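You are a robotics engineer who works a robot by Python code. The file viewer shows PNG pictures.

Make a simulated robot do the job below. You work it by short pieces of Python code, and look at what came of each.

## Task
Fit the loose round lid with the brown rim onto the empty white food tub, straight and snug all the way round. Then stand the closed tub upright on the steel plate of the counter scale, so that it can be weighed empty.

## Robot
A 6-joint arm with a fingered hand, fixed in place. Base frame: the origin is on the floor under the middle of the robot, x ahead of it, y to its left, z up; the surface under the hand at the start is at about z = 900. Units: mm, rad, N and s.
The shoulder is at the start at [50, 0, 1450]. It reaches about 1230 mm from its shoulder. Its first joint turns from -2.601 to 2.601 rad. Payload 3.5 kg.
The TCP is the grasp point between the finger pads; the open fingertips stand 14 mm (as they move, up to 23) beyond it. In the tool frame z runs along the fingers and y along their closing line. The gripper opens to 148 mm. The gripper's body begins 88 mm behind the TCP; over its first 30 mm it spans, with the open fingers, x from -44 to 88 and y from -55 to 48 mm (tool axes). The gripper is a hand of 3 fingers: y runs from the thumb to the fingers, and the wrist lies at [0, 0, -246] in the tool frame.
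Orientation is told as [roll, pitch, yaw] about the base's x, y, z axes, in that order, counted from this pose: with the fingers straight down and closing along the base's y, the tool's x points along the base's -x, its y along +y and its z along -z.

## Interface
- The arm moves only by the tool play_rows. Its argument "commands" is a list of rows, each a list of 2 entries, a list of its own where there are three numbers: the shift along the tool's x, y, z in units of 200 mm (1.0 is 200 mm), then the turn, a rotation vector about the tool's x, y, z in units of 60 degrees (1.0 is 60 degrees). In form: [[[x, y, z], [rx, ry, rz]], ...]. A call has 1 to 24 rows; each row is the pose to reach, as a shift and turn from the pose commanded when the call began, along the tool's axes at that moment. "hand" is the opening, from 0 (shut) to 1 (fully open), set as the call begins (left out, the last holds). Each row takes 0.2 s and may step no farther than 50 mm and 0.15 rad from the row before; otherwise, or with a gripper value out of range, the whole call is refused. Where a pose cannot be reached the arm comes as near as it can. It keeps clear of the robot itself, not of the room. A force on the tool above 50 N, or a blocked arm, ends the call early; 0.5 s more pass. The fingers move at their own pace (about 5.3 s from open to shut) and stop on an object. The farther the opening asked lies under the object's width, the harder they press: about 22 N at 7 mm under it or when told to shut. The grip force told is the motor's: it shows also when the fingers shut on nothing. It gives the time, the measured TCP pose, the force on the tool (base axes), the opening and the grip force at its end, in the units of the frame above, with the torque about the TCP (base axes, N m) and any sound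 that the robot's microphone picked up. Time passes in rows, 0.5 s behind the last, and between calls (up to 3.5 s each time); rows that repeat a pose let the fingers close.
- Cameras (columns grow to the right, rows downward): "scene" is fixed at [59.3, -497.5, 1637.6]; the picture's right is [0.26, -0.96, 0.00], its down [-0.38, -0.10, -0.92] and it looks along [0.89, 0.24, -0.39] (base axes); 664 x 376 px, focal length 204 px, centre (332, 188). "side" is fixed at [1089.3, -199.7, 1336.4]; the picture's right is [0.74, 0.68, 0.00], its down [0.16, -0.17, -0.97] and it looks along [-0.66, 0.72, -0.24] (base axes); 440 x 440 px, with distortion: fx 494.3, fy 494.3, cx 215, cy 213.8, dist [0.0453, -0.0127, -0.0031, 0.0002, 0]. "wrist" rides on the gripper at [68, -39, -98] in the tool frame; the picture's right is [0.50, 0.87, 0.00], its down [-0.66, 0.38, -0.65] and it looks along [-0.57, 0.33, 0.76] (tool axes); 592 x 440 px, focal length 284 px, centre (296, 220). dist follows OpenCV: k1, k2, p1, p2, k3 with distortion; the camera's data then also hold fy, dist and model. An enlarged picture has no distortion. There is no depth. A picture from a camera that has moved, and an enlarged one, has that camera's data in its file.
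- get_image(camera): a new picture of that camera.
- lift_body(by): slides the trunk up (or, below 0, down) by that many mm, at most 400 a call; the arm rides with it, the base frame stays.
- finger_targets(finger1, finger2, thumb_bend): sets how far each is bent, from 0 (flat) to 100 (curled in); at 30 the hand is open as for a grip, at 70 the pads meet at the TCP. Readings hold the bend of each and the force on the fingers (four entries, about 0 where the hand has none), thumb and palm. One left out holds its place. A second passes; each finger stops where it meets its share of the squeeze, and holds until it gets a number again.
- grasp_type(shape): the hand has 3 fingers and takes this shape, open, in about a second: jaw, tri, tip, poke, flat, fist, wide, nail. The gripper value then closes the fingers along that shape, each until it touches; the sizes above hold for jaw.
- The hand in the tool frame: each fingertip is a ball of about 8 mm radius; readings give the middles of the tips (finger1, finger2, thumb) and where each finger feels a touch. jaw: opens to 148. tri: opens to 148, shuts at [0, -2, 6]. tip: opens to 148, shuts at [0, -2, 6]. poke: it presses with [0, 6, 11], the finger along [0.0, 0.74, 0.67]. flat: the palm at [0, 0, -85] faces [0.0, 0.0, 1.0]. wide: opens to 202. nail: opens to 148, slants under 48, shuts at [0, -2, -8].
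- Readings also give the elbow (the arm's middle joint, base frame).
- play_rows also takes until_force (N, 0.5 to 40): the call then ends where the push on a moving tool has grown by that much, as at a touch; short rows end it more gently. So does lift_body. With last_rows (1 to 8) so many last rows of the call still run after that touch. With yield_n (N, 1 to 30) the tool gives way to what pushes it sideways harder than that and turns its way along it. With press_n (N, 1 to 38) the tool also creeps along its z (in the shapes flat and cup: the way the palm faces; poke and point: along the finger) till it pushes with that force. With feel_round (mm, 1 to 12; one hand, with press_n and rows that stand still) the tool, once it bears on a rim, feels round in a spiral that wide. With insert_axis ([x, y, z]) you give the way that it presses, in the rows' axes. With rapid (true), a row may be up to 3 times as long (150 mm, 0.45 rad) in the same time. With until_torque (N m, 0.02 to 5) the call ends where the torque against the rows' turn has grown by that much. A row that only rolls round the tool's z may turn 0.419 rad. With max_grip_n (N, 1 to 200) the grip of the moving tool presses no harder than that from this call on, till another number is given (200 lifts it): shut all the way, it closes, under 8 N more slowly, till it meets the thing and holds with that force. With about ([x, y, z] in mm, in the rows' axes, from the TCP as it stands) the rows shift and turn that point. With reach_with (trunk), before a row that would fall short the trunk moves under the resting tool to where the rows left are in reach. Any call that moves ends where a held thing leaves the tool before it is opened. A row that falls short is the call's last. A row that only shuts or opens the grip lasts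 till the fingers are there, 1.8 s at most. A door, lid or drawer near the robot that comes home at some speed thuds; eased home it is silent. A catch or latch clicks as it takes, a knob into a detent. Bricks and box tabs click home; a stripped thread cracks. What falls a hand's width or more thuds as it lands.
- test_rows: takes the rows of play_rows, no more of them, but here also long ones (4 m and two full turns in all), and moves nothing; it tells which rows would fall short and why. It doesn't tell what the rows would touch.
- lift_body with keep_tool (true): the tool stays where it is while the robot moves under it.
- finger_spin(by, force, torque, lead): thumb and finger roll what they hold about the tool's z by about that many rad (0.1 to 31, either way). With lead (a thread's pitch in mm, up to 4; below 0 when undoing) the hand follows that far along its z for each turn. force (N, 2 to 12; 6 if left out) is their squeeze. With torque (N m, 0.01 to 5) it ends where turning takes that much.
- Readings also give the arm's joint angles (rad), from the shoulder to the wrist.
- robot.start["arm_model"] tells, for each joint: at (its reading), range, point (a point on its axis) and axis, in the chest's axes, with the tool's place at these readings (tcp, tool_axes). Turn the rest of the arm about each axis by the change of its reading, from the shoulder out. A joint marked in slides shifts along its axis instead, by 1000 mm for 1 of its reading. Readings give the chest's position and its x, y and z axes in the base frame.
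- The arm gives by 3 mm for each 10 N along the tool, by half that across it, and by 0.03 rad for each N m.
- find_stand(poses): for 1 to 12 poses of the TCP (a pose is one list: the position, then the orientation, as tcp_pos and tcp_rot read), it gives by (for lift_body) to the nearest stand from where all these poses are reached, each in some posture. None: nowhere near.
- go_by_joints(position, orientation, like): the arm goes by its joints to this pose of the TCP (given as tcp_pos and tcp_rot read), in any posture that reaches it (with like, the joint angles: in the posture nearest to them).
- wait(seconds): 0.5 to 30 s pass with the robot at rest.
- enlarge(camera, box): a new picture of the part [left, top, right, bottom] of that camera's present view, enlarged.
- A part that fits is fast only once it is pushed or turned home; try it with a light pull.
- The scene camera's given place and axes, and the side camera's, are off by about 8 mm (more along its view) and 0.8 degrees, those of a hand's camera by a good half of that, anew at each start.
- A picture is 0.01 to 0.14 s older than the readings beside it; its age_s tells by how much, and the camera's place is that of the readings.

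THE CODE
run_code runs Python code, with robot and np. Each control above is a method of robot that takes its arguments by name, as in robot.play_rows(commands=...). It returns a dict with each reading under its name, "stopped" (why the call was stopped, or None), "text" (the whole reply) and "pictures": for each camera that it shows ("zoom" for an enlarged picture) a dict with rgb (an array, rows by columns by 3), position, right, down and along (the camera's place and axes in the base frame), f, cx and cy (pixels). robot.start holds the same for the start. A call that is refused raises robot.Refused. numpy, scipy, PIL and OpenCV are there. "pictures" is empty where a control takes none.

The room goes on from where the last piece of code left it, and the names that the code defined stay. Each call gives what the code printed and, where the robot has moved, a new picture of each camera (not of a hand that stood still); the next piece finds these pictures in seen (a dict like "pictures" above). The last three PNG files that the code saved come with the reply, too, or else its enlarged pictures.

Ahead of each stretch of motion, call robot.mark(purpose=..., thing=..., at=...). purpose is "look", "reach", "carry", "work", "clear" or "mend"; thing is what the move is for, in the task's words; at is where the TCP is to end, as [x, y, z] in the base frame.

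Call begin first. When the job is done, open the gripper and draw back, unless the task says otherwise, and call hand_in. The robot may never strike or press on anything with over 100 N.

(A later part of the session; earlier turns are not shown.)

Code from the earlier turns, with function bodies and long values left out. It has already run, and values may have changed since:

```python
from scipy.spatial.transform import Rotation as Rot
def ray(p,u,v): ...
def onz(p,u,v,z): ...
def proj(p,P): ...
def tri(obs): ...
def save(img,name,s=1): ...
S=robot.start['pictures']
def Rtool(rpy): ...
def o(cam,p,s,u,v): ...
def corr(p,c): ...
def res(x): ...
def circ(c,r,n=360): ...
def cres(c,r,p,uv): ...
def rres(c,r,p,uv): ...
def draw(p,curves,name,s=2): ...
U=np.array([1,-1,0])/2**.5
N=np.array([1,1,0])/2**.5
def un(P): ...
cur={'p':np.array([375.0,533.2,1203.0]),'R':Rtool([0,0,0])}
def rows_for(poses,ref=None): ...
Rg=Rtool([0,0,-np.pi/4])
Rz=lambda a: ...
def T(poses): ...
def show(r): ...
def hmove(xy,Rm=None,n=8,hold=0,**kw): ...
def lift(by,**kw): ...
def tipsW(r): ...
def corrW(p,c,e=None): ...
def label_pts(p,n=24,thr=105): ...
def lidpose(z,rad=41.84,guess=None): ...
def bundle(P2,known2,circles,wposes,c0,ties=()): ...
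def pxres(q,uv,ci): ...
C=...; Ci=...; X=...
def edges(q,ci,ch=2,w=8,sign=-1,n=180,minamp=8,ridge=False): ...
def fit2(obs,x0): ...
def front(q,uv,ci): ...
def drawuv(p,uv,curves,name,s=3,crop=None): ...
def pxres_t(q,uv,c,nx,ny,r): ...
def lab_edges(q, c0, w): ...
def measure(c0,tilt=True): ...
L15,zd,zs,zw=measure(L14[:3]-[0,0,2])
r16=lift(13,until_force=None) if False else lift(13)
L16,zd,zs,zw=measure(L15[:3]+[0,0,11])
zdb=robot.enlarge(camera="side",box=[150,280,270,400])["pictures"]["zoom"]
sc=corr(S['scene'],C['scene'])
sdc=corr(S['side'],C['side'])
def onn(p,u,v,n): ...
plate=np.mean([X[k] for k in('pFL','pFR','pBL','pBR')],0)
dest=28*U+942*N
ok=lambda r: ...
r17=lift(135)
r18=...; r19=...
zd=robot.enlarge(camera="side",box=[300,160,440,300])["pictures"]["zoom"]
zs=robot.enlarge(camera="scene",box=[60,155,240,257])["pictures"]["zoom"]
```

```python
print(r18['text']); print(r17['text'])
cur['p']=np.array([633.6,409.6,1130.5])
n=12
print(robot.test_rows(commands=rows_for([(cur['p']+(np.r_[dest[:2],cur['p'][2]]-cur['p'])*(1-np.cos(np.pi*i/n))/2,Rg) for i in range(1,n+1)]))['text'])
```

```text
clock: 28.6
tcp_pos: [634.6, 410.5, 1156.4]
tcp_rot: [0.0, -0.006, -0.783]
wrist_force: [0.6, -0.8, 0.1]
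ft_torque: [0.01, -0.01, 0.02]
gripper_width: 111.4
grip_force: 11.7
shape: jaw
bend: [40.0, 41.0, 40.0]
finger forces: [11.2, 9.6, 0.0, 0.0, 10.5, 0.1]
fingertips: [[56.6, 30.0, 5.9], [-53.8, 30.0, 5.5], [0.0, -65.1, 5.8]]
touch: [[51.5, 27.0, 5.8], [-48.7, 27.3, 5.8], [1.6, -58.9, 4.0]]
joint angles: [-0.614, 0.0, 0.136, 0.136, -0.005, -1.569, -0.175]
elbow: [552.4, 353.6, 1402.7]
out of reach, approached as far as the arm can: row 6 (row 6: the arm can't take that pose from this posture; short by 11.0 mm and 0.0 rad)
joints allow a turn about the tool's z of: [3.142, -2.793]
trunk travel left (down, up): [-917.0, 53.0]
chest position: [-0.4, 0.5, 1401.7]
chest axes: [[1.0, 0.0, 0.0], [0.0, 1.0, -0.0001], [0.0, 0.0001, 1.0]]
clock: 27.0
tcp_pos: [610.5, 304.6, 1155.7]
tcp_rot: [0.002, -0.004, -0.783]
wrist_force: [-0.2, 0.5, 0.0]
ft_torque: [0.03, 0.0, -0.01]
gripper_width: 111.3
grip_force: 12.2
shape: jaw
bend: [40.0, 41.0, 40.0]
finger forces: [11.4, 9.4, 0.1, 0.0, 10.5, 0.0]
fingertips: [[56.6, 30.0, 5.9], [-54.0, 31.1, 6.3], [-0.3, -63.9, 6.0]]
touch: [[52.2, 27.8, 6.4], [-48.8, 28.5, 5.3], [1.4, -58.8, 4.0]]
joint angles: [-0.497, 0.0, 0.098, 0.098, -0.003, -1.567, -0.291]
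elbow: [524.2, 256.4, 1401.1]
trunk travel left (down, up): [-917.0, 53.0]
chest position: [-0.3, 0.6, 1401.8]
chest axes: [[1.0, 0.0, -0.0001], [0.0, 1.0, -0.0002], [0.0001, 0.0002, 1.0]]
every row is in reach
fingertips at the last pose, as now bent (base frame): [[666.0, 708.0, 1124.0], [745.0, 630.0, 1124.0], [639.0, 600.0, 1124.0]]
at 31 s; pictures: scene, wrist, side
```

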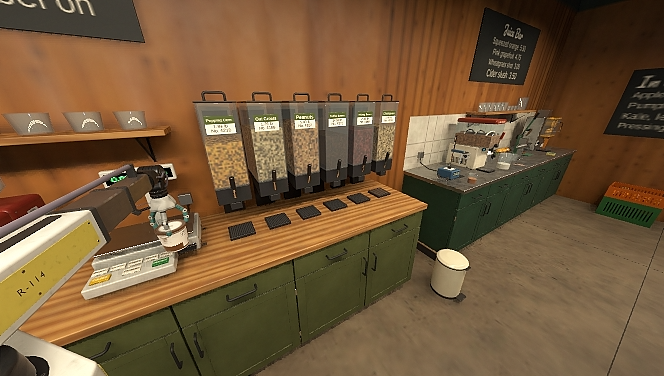

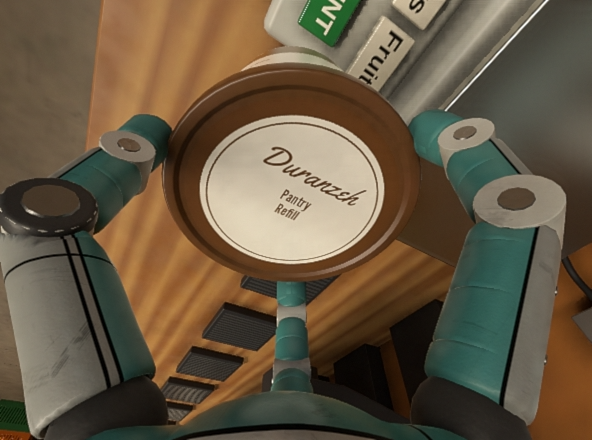

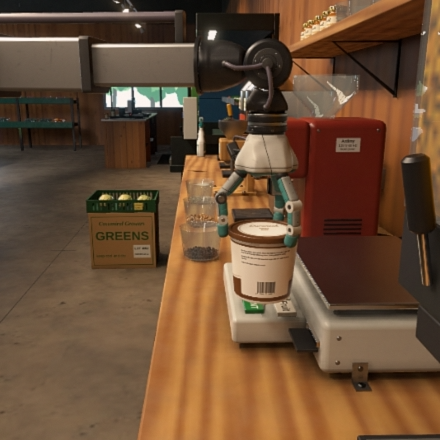

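```python
import re,ast
def lastpos(row):
    t=robot.test_rows(commands=[row])['text']
    return np.array(ast.literal_eval(re.search(r'base frame\): (\[\[.*\]\])',t).group(1))).mean(0)
def cmdframe():
    ax=[];ctr=[]
    for i in range(2):
        e=np.zeros(3);e[i]=19
        a=lastpos([e.tolist(),[0,0,0]]);b=lastpos([(-e).tolist(),[0,0,0]])
        ax.append((a-b)/np.linalg.norm(a-b));ctr.append((a+b)/2)
    Rm=Rot.from_matrix(np.c_[ax[0],ax[1],np.cross(ax[0],ax[1])]).as_matrix()
    return Rm,np.mean(ctr,0)
Rc,ctr=cmdframe()
with np.printoptions(precision=5): print(Rc,ctr-Rc@np.mean(r19['fingertips'],0))
for dz in (-2,-1,-.5,.5,1,2):
    print(dz,robot.test_rows(commands=[[[0,0.05,-dz/200],[0,0,0]]])['text'].split('\n')[0][:130])
```

```text
Traceback (most recent call last):
  File "code29", line 14, in <module>
    Rc,ctr=cmdframe()
           ~~~~~~~~^^
  File "code29", line 10, in cmdframe
    a=lastpos([e.tolist(),[0,0,0]]);b=lastpos([(-e).tolist(),[0,0,0]])
  File "code29", line 4, in lastpos
    t=robot.test_rows(commands=[row])['text']
      ~~~~~~~~~~~~~~~^^^^^^^^^^^^^^^^
Refused: 19.0 is not a number from -7.5 to 7.5
at 31 s; pictures: none, as the robot has not moved
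```

```python
def cmdframe():
    ax=[];ctr=[]
    for i in range(2):
        e=np.zeros(3);e[i]=7.4
        a=lastpos([e.tolist(),[0,0,0]]);b=lastpos([(-e).tolist(),[0,0,0]])
        ax.append((a-b)/np.linalg.norm(a-b));ctr.append((a+b)/2)
    Rm=Rot.from_matrix(np.c_[ax[0],ax[1],np.cross(ax[0],ax[1])]).as_matrix()
    return Rm,np.mean(ctr,0)
Rc,ctr=cmdframe()
with np.printoptions(precision=5): print(Rc,ctr-Rc@np.mean(r19['fingertips'],0))
for dz in (-3,-2,-1,-.5,.5,1,2,3):
    print(dz,robot.test_rows(commands=[[[0,0.05,-dz/200],[0,0,0]]])['text'].split('\n')[0][:130])
```

```text
[[-0.70935  0.70485  0.00287]
 [ 0.70485  0.70936  0.00001]
 [-0.00203  0.00203 -1.     ]] [ 633.6772   409.71466 1129.73865]
-3 would fall short: row 1 (row 1: the arm can't take that pose from this posture; short by 6.0 mm and 0.0 rad; no clear posture reac
-2 every row is in reach
-1 every row is in reach
-0.5 every row is in reach
0.5 every row is in reach
1 every row is in reach
2 every row is in reach
3 would fall short: row 1 (row 1: the arm can't take that pose from this posture; short by 7.0 mm and 0.0 rad; no clear posture reac
at 31 s; pictures: scene, wrist, side
```

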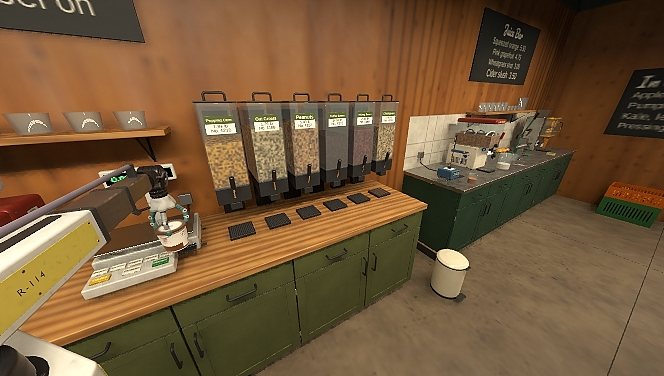

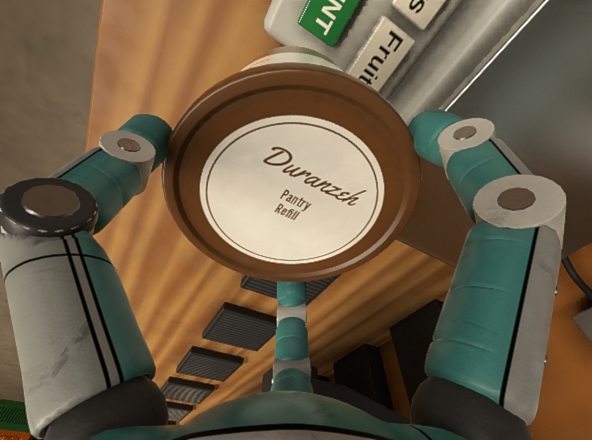

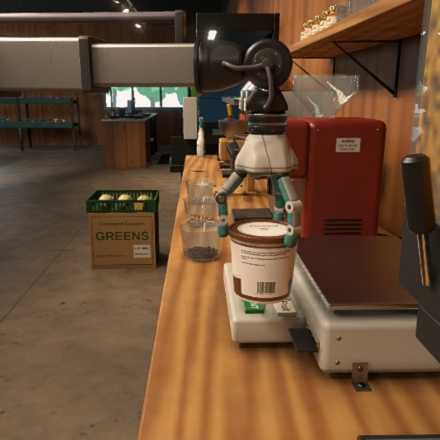

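```python
def sync(r):
    Rc,ctr=cmdframe(); cur['R']=Rc; cur['p']=ctr-Rc@np.mean(r['fingertips'],0)
def htest(xy,n):
    p1=np.r_[xy[:2],cur['p'][2]]
    return robot.test_rows(commands=rows_for([(cur['p']+(p1-cur['p'])*(1-np.cos(np.pi*i/n))/2,cur['R']) for i in range(1,n+1)]))['text'].split('\n')[0]
ok=lambda r:r['stopped'] is None and r['gripper_width']>107 and 'heard' not in r['text'] and 'out of reach' not in r['text']
robot.mark(purpose="mend",thing="closed white food tub",at=[633.6,409.7,1152])
r20=lift(22); sync(r20); t=htest(dest,14); print(cur,t)
if ok(r20) and t.startswith('every'):
    robot.mark(purpose="carry",thing="closed white food tub",at=[dest[0],dest[1],1132])
    r21=hmove(dest,Rz(-0.783),n=14)
    if ok(r21) and np.linalg.norm(np.array(r21['tcp_pos'][:2])-dest[:2])<5:
        r22=lift(-22,until_force=3); print(r22['text'])
    else: print(r21['text'])
zd=robot.enlarge(camera="side",box=[300,160,440,300])["pictures"]["zoom"]
zs=robot.enlarge(camera="scene",box=[60,155,240,257])["pictures"]["zoom"]
save(zd['rgb'],'a.png',2);save(zs['rgb'],'b.png',2)
```

```text
t 31.8 stop None pos [634.3, 410.4, 1151.9] rot [0.002, -0.004, -0.783] F [0.1, -0.9, -0.2] Tq [-0.02, 0.0, 0.01] w 111.4 g 12.0
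   bend [40.0, 41.0, 40.0] ff [11.2, 9.5, 0.1, 0.0, 10.5, 0.0] tips [[56.6, 30.0, 5.9], [-53.8, 30.0, 5.5], [0.0, -65.1, 5.8]] chest [-0.2, 1.2, 1398.3]
{'p': array([ 633.68,  409.71, 1151.74]), 'R': array([[-0.71,  0.7 ,  0.  ],
       [ 0.7 ,  0.71,  0.  ],
       [-0.  ,  0.  , -1.  ]])} every row is in reach
t 35.4 stop None pos [685.0, 645.1, 1152.2] rot [0.002, -0.004, -0.783] F [1.0, -0.4, -1.2] Tq [-0.01, 0.0, -0.02] w 110.8 g 12.3
   bend [40.0, 41.0, 40.0] ff [11.2, 10.4, 0.0, 0.1, 10.8, 0.0] tips [[56.0, 31.0, 5.8], [-53.8, 30.0, 5.5], [-0.2, -64.4, 6.1]] chest [-0.2, 1.1, 1398.2]
t 37.4 stop the force on the tool changed by as much as was asked; the commanded pose is now the measured one pos [685.6, 645.0, 1134.9] rot [0.002, -0.003, -0.783] F [0.3, -0.1, 0.7] Tq [0.0, 0.07, -0.04] w 110.6 g 12.1
   bend [40.0, 41.0, 40.0] ff [11.8, 9.7, 0.0, 0.1, 10.8, 0.0] tips [[56.9, 30.4, 6.6], [-53.4, 30.9, 5.0], [-0.2, -64.4, 6.1]] chest [0.4, 0.1, 1381.1]
clock: 37.4
tcp_pos: [685.6, 645.0, 1134.9]
tcp_rot: [0.002, -0.003, -0.783]
wrist_force: [0.3, -0.1, 0.7]
ft_torque: [0.0, 0.07, -0.04]
gripper_width: 110.6
grip_force: 12.1
shape: jaw
bend: [40.0, 41.0, 40.0]
finger forces: [11.8, 9.7, 0.0, 0.1, 10.8, 0.0]
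fingertips: [[56.9, 30.4, 6.6], [-53.4, 30.9, 5.0], [-0.2, -64.4, 6.1]]
touch: [[51.4, 28.0, 5.7], [-48.6, 28.1, 6.1], [1.4, -59.3, 3.9]]
joint angles: [-0.792, 0.0, 0.232, 0.232, -0.002, -1.569, 0.005]
elbow: [613.3, 571.1, 1381.4]
trunk travel left (down, up): [-895.0, 75.0]
chest position: [0.4, 0.1, 1381.1]
chest axes: [[1.0, -0.0001, 0.0001], [0.0001, 1.0, 0.0], [-0.0001, 0.0, 1.0]]
stopped: the force on the tool changed by as much as was asked; the commanded pose is now the measured one
at 37 s; pictures: scene, wrist, side, a.png, b.png
```

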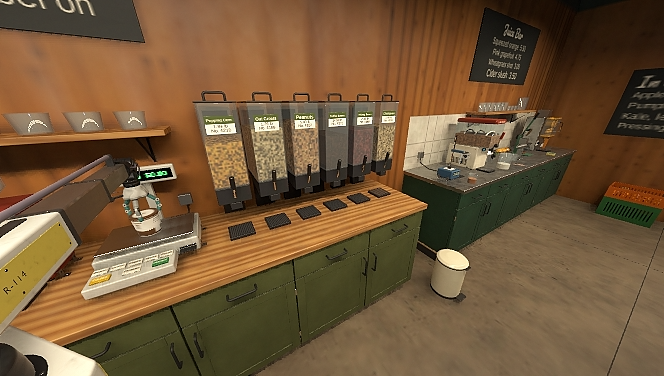

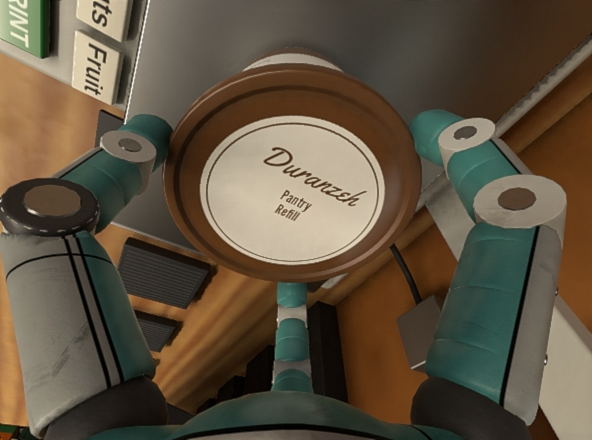

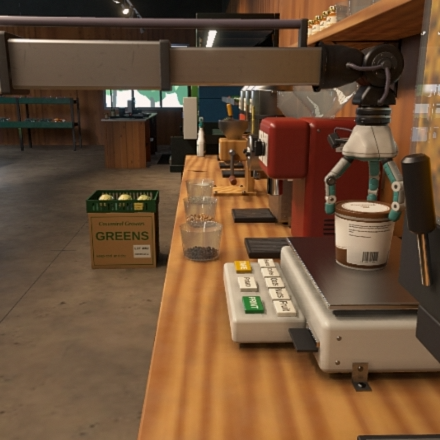

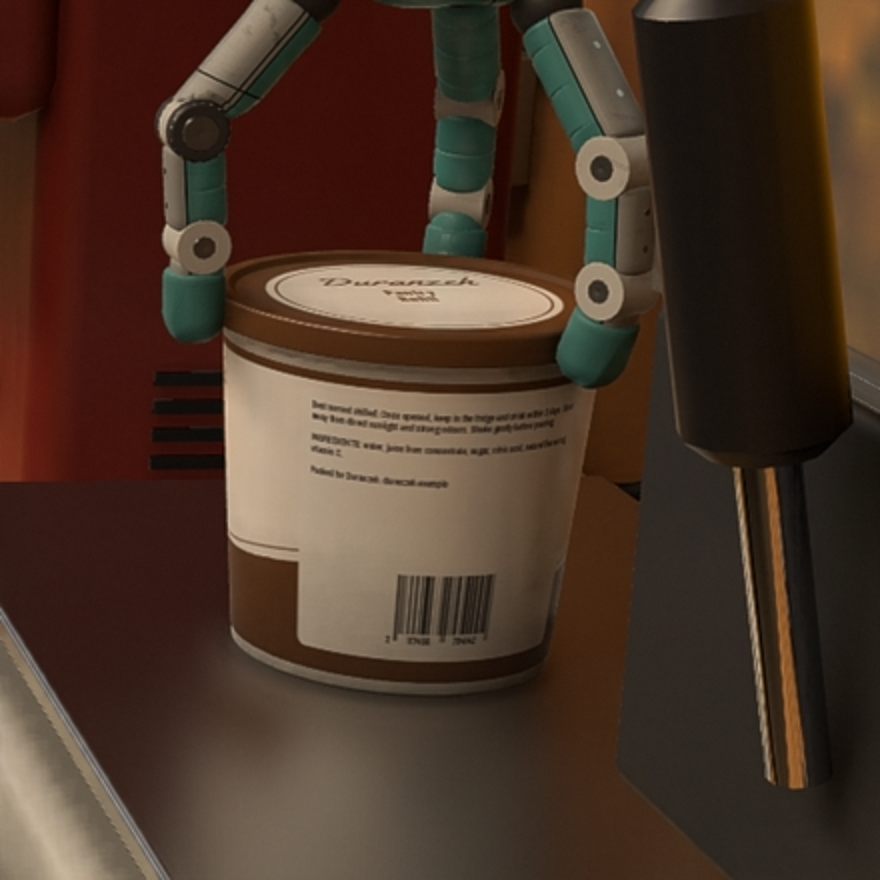

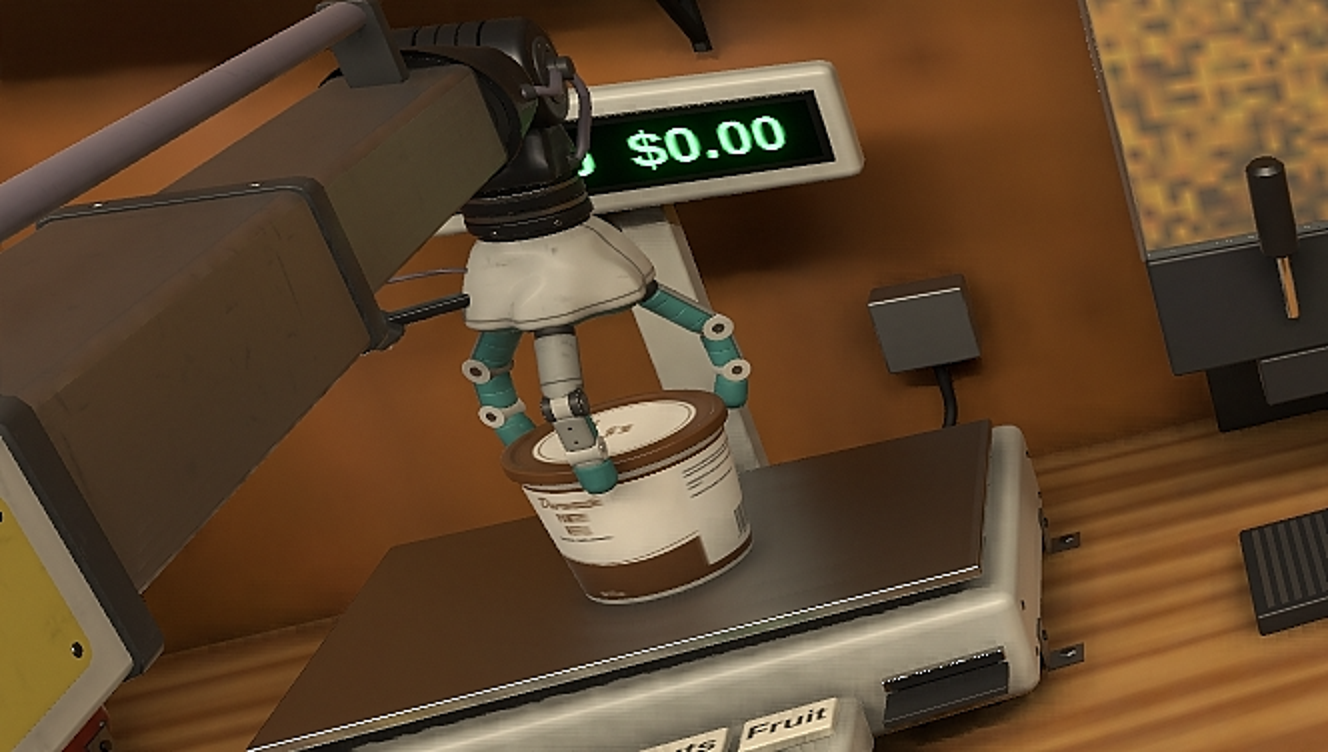

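```python
back=dest-200*N
robot.mark(purpose="clear",thing="closed white food tub",at=[back[0],back[1],1167])
r23=robot.play_rows(commands=[[[0,0,0],[0,0,0]]],hand=0.93); show(r23); print([l for l in r23['text'].split('\n') if 'heard' in l or 'reach' in l])
if r23['gripper_width']>130:
    r24=lift(32); sync(r24); t=htest(back,12); print(t)
    if r24['stopped'] is None and t.startswith('every'):
        r25=hmove(back,n=12); print(r25['text'])
zd=robot.enlarge(camera="side",box=[315,185,410,280])["pictures"]["zoom"]
zs=robot.enlarge(camera="scene",box=[40,155,280,305])["pictures"]["zoom"]
zs2=robot.enlarge(camera="scene",box=[92,190,202,252])["pictures"]["zoom"]
save(zd['rgb'],'a.png',2);save(zs['rgb'],'b.png',2);save(zs2['rgb'],'c.png',2)
```

```text
t 39.0 stop None pos [685.6, 645.4, 1134.8] rot [0.002, -0.004, -0.783] F [-0.1, -0.1, -0.4] Tq [-0.03, 0.0, 0.01] w 136.8 g 0.0
   bend [33.0, 33.0, 33.0] ff [0.0, 0.0, 0.0, 0.1, 0.0, 0.1] tips [[66.4, 38.1, 6.1], [-66.1, 38.0, 5.9], [0.4, -76.0, 5.3]] chest [0.5, 0.2, 1381.1]
[]
t 40.0 stop None pos [687.0, 646.3, 1166.2] rot [0.002, -0.004, -0.783] F [1.1, -0.2, -0.5] Tq [0.03, 0.0, -0.02] w 136.8 g 0.0
   bend [33.0, 33.0, 33.0] ff [0.0, 0.0, 0.0, 0.1, 0.0, 0.0] tips [[66.4, 38.1, 6.1], [-66.1, 38.0, 5.9], [0.4, -76.0, 5.3]] chest [0.1, 1.1, 1411.7]
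every row is in reach
t 42.6 stop None pos [544.3, 503.9, 1166.7] rot [0.003, -0.004, -0.783] F [0.2, 0.3, 0.0] Tq [0.0, 0.02, 0.03] w 136.8 g 0.1
   bend [33.0, 33.0, 33.0] ff [0.0, 0.0, 0.0, 0.0, 0.0, 0.1] tips [[66.4, 38.1, 6.1], [-66.1, 38.0, 5.9], [0.4, -76.0, 5.3]] chest [-0.1, 0.8, 1411.6]
clock: 42.6
tcp_pos: [544.3, 503.9, 1166.7]
tcp_rot: [0.003, -0.004, -0.783]
wrist_force: [0.2, 0.3, 0.0]
ft_torque: [0.0, 0.02, 0.03]
gripper_width: 136.8
grip_force: 0.1
shape: jaw
bend: [33.0, 33.0, 33.0]
finger forces: [0.0, 0.0, 0.0, 0.0, 0.0, 0.1]
fingertips: [[66.4, 38.1, 6.1], [-66.1, 38.0, 5.9], [0.4, -76.0, 5.3]]
joint angles: [-0.796, 0.0, 0.133, 0.133, -0.003, -1.567, 0.007]
elbow: [475.5, 433.5, 1413.3]
joints allow a turn about the tool's z of: [2.967, -2.967]
trunk travel left (down, up): [-927.0, 43.0]
chest position: [-0.1, 0.8, 1411.6]
chest axes: [[1.0, 0.0, 0.0], [0.0, 1.0, -0.0001], [0.0, 0.0001, 1.0]]
at 43 s; pictures: scene, wrist, side, a.png, b.png, c.png
```

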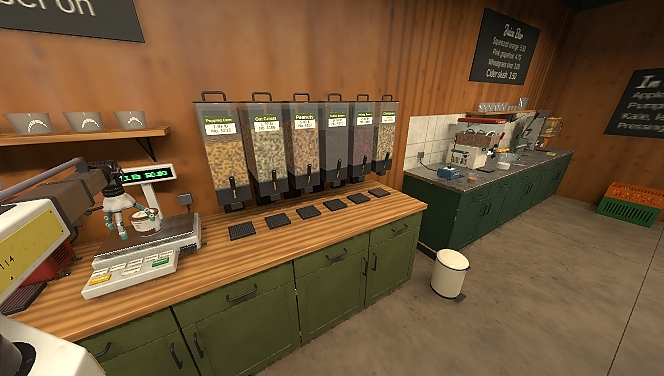

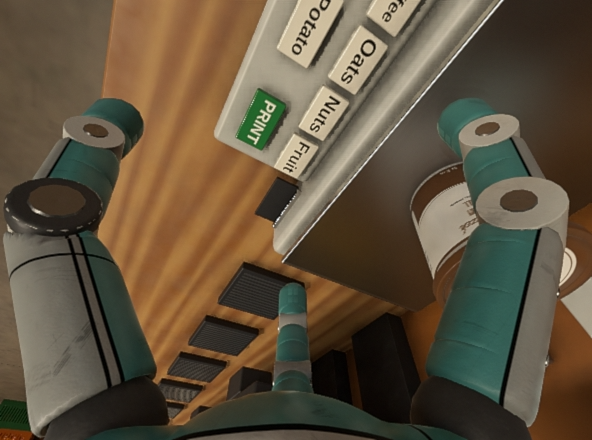

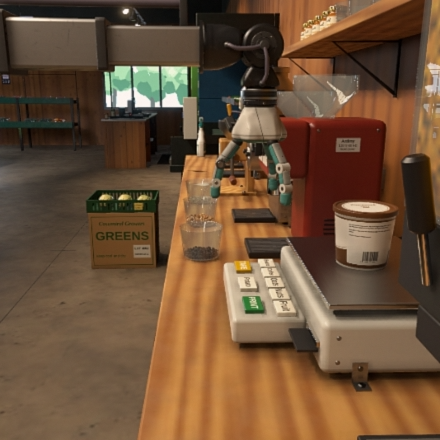

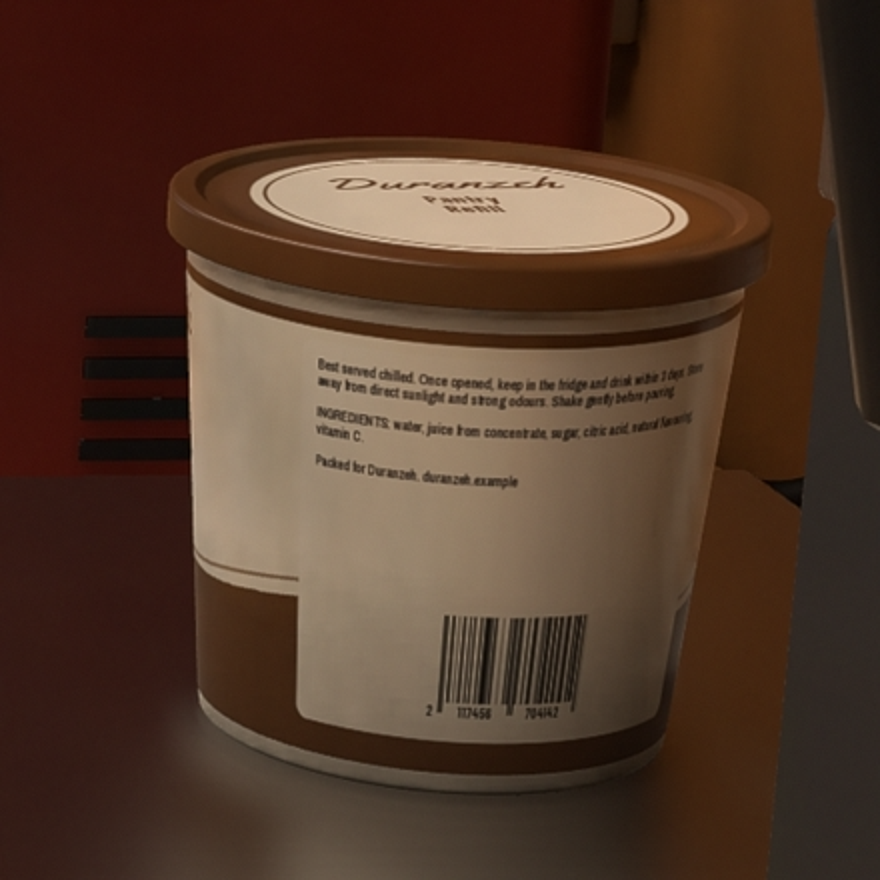

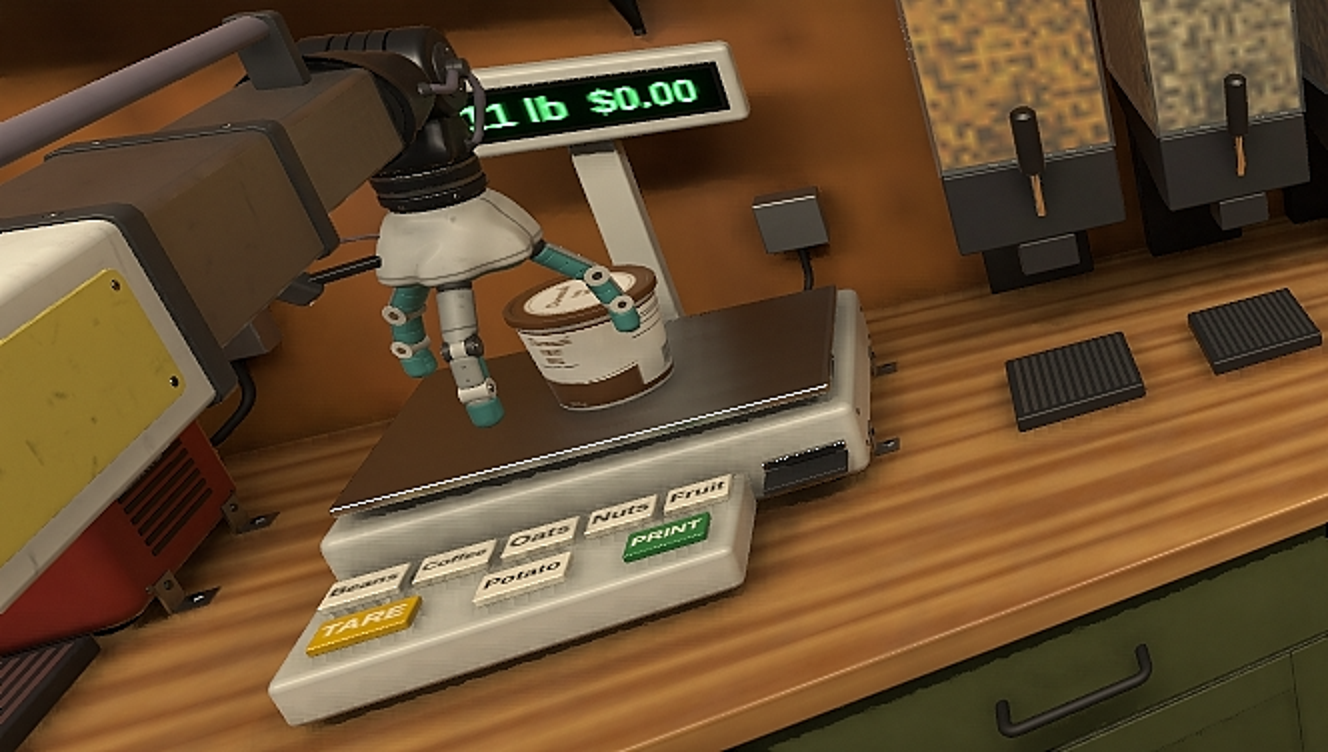

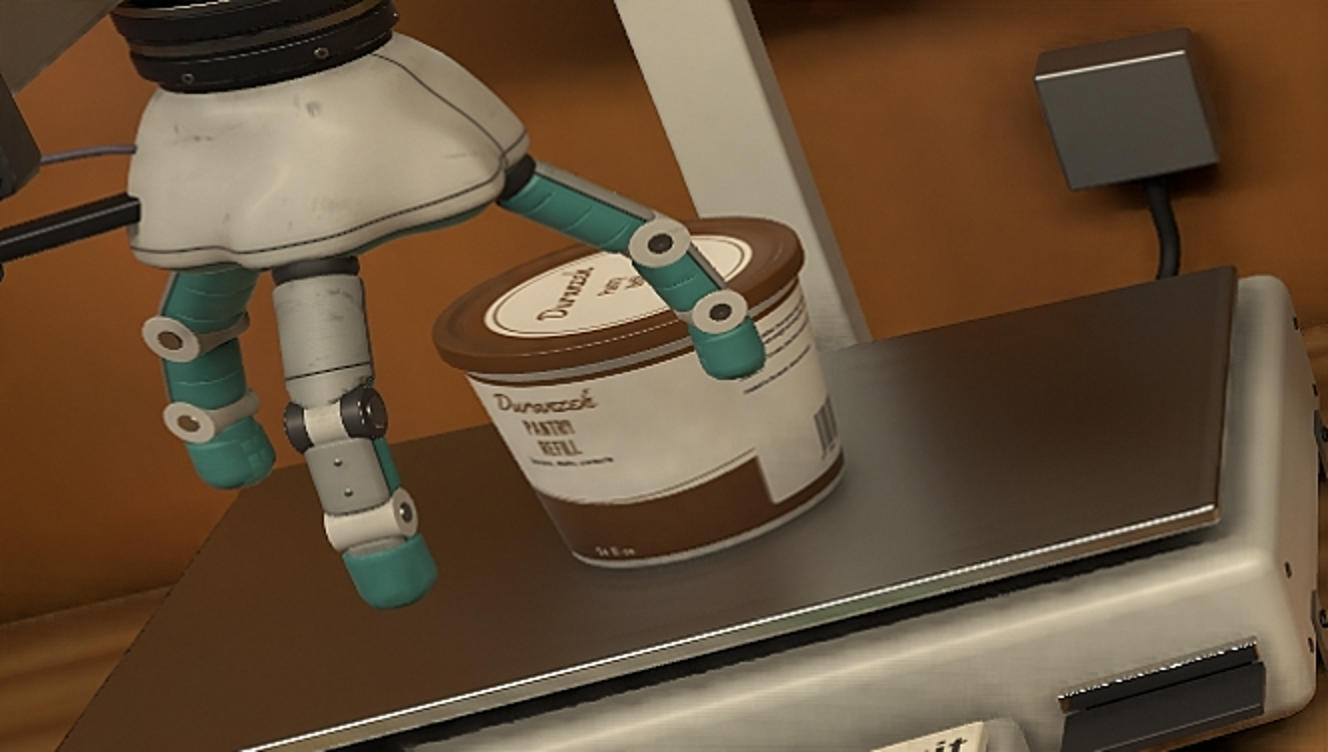

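Request:
hand_in()

```text
Handed in.
```

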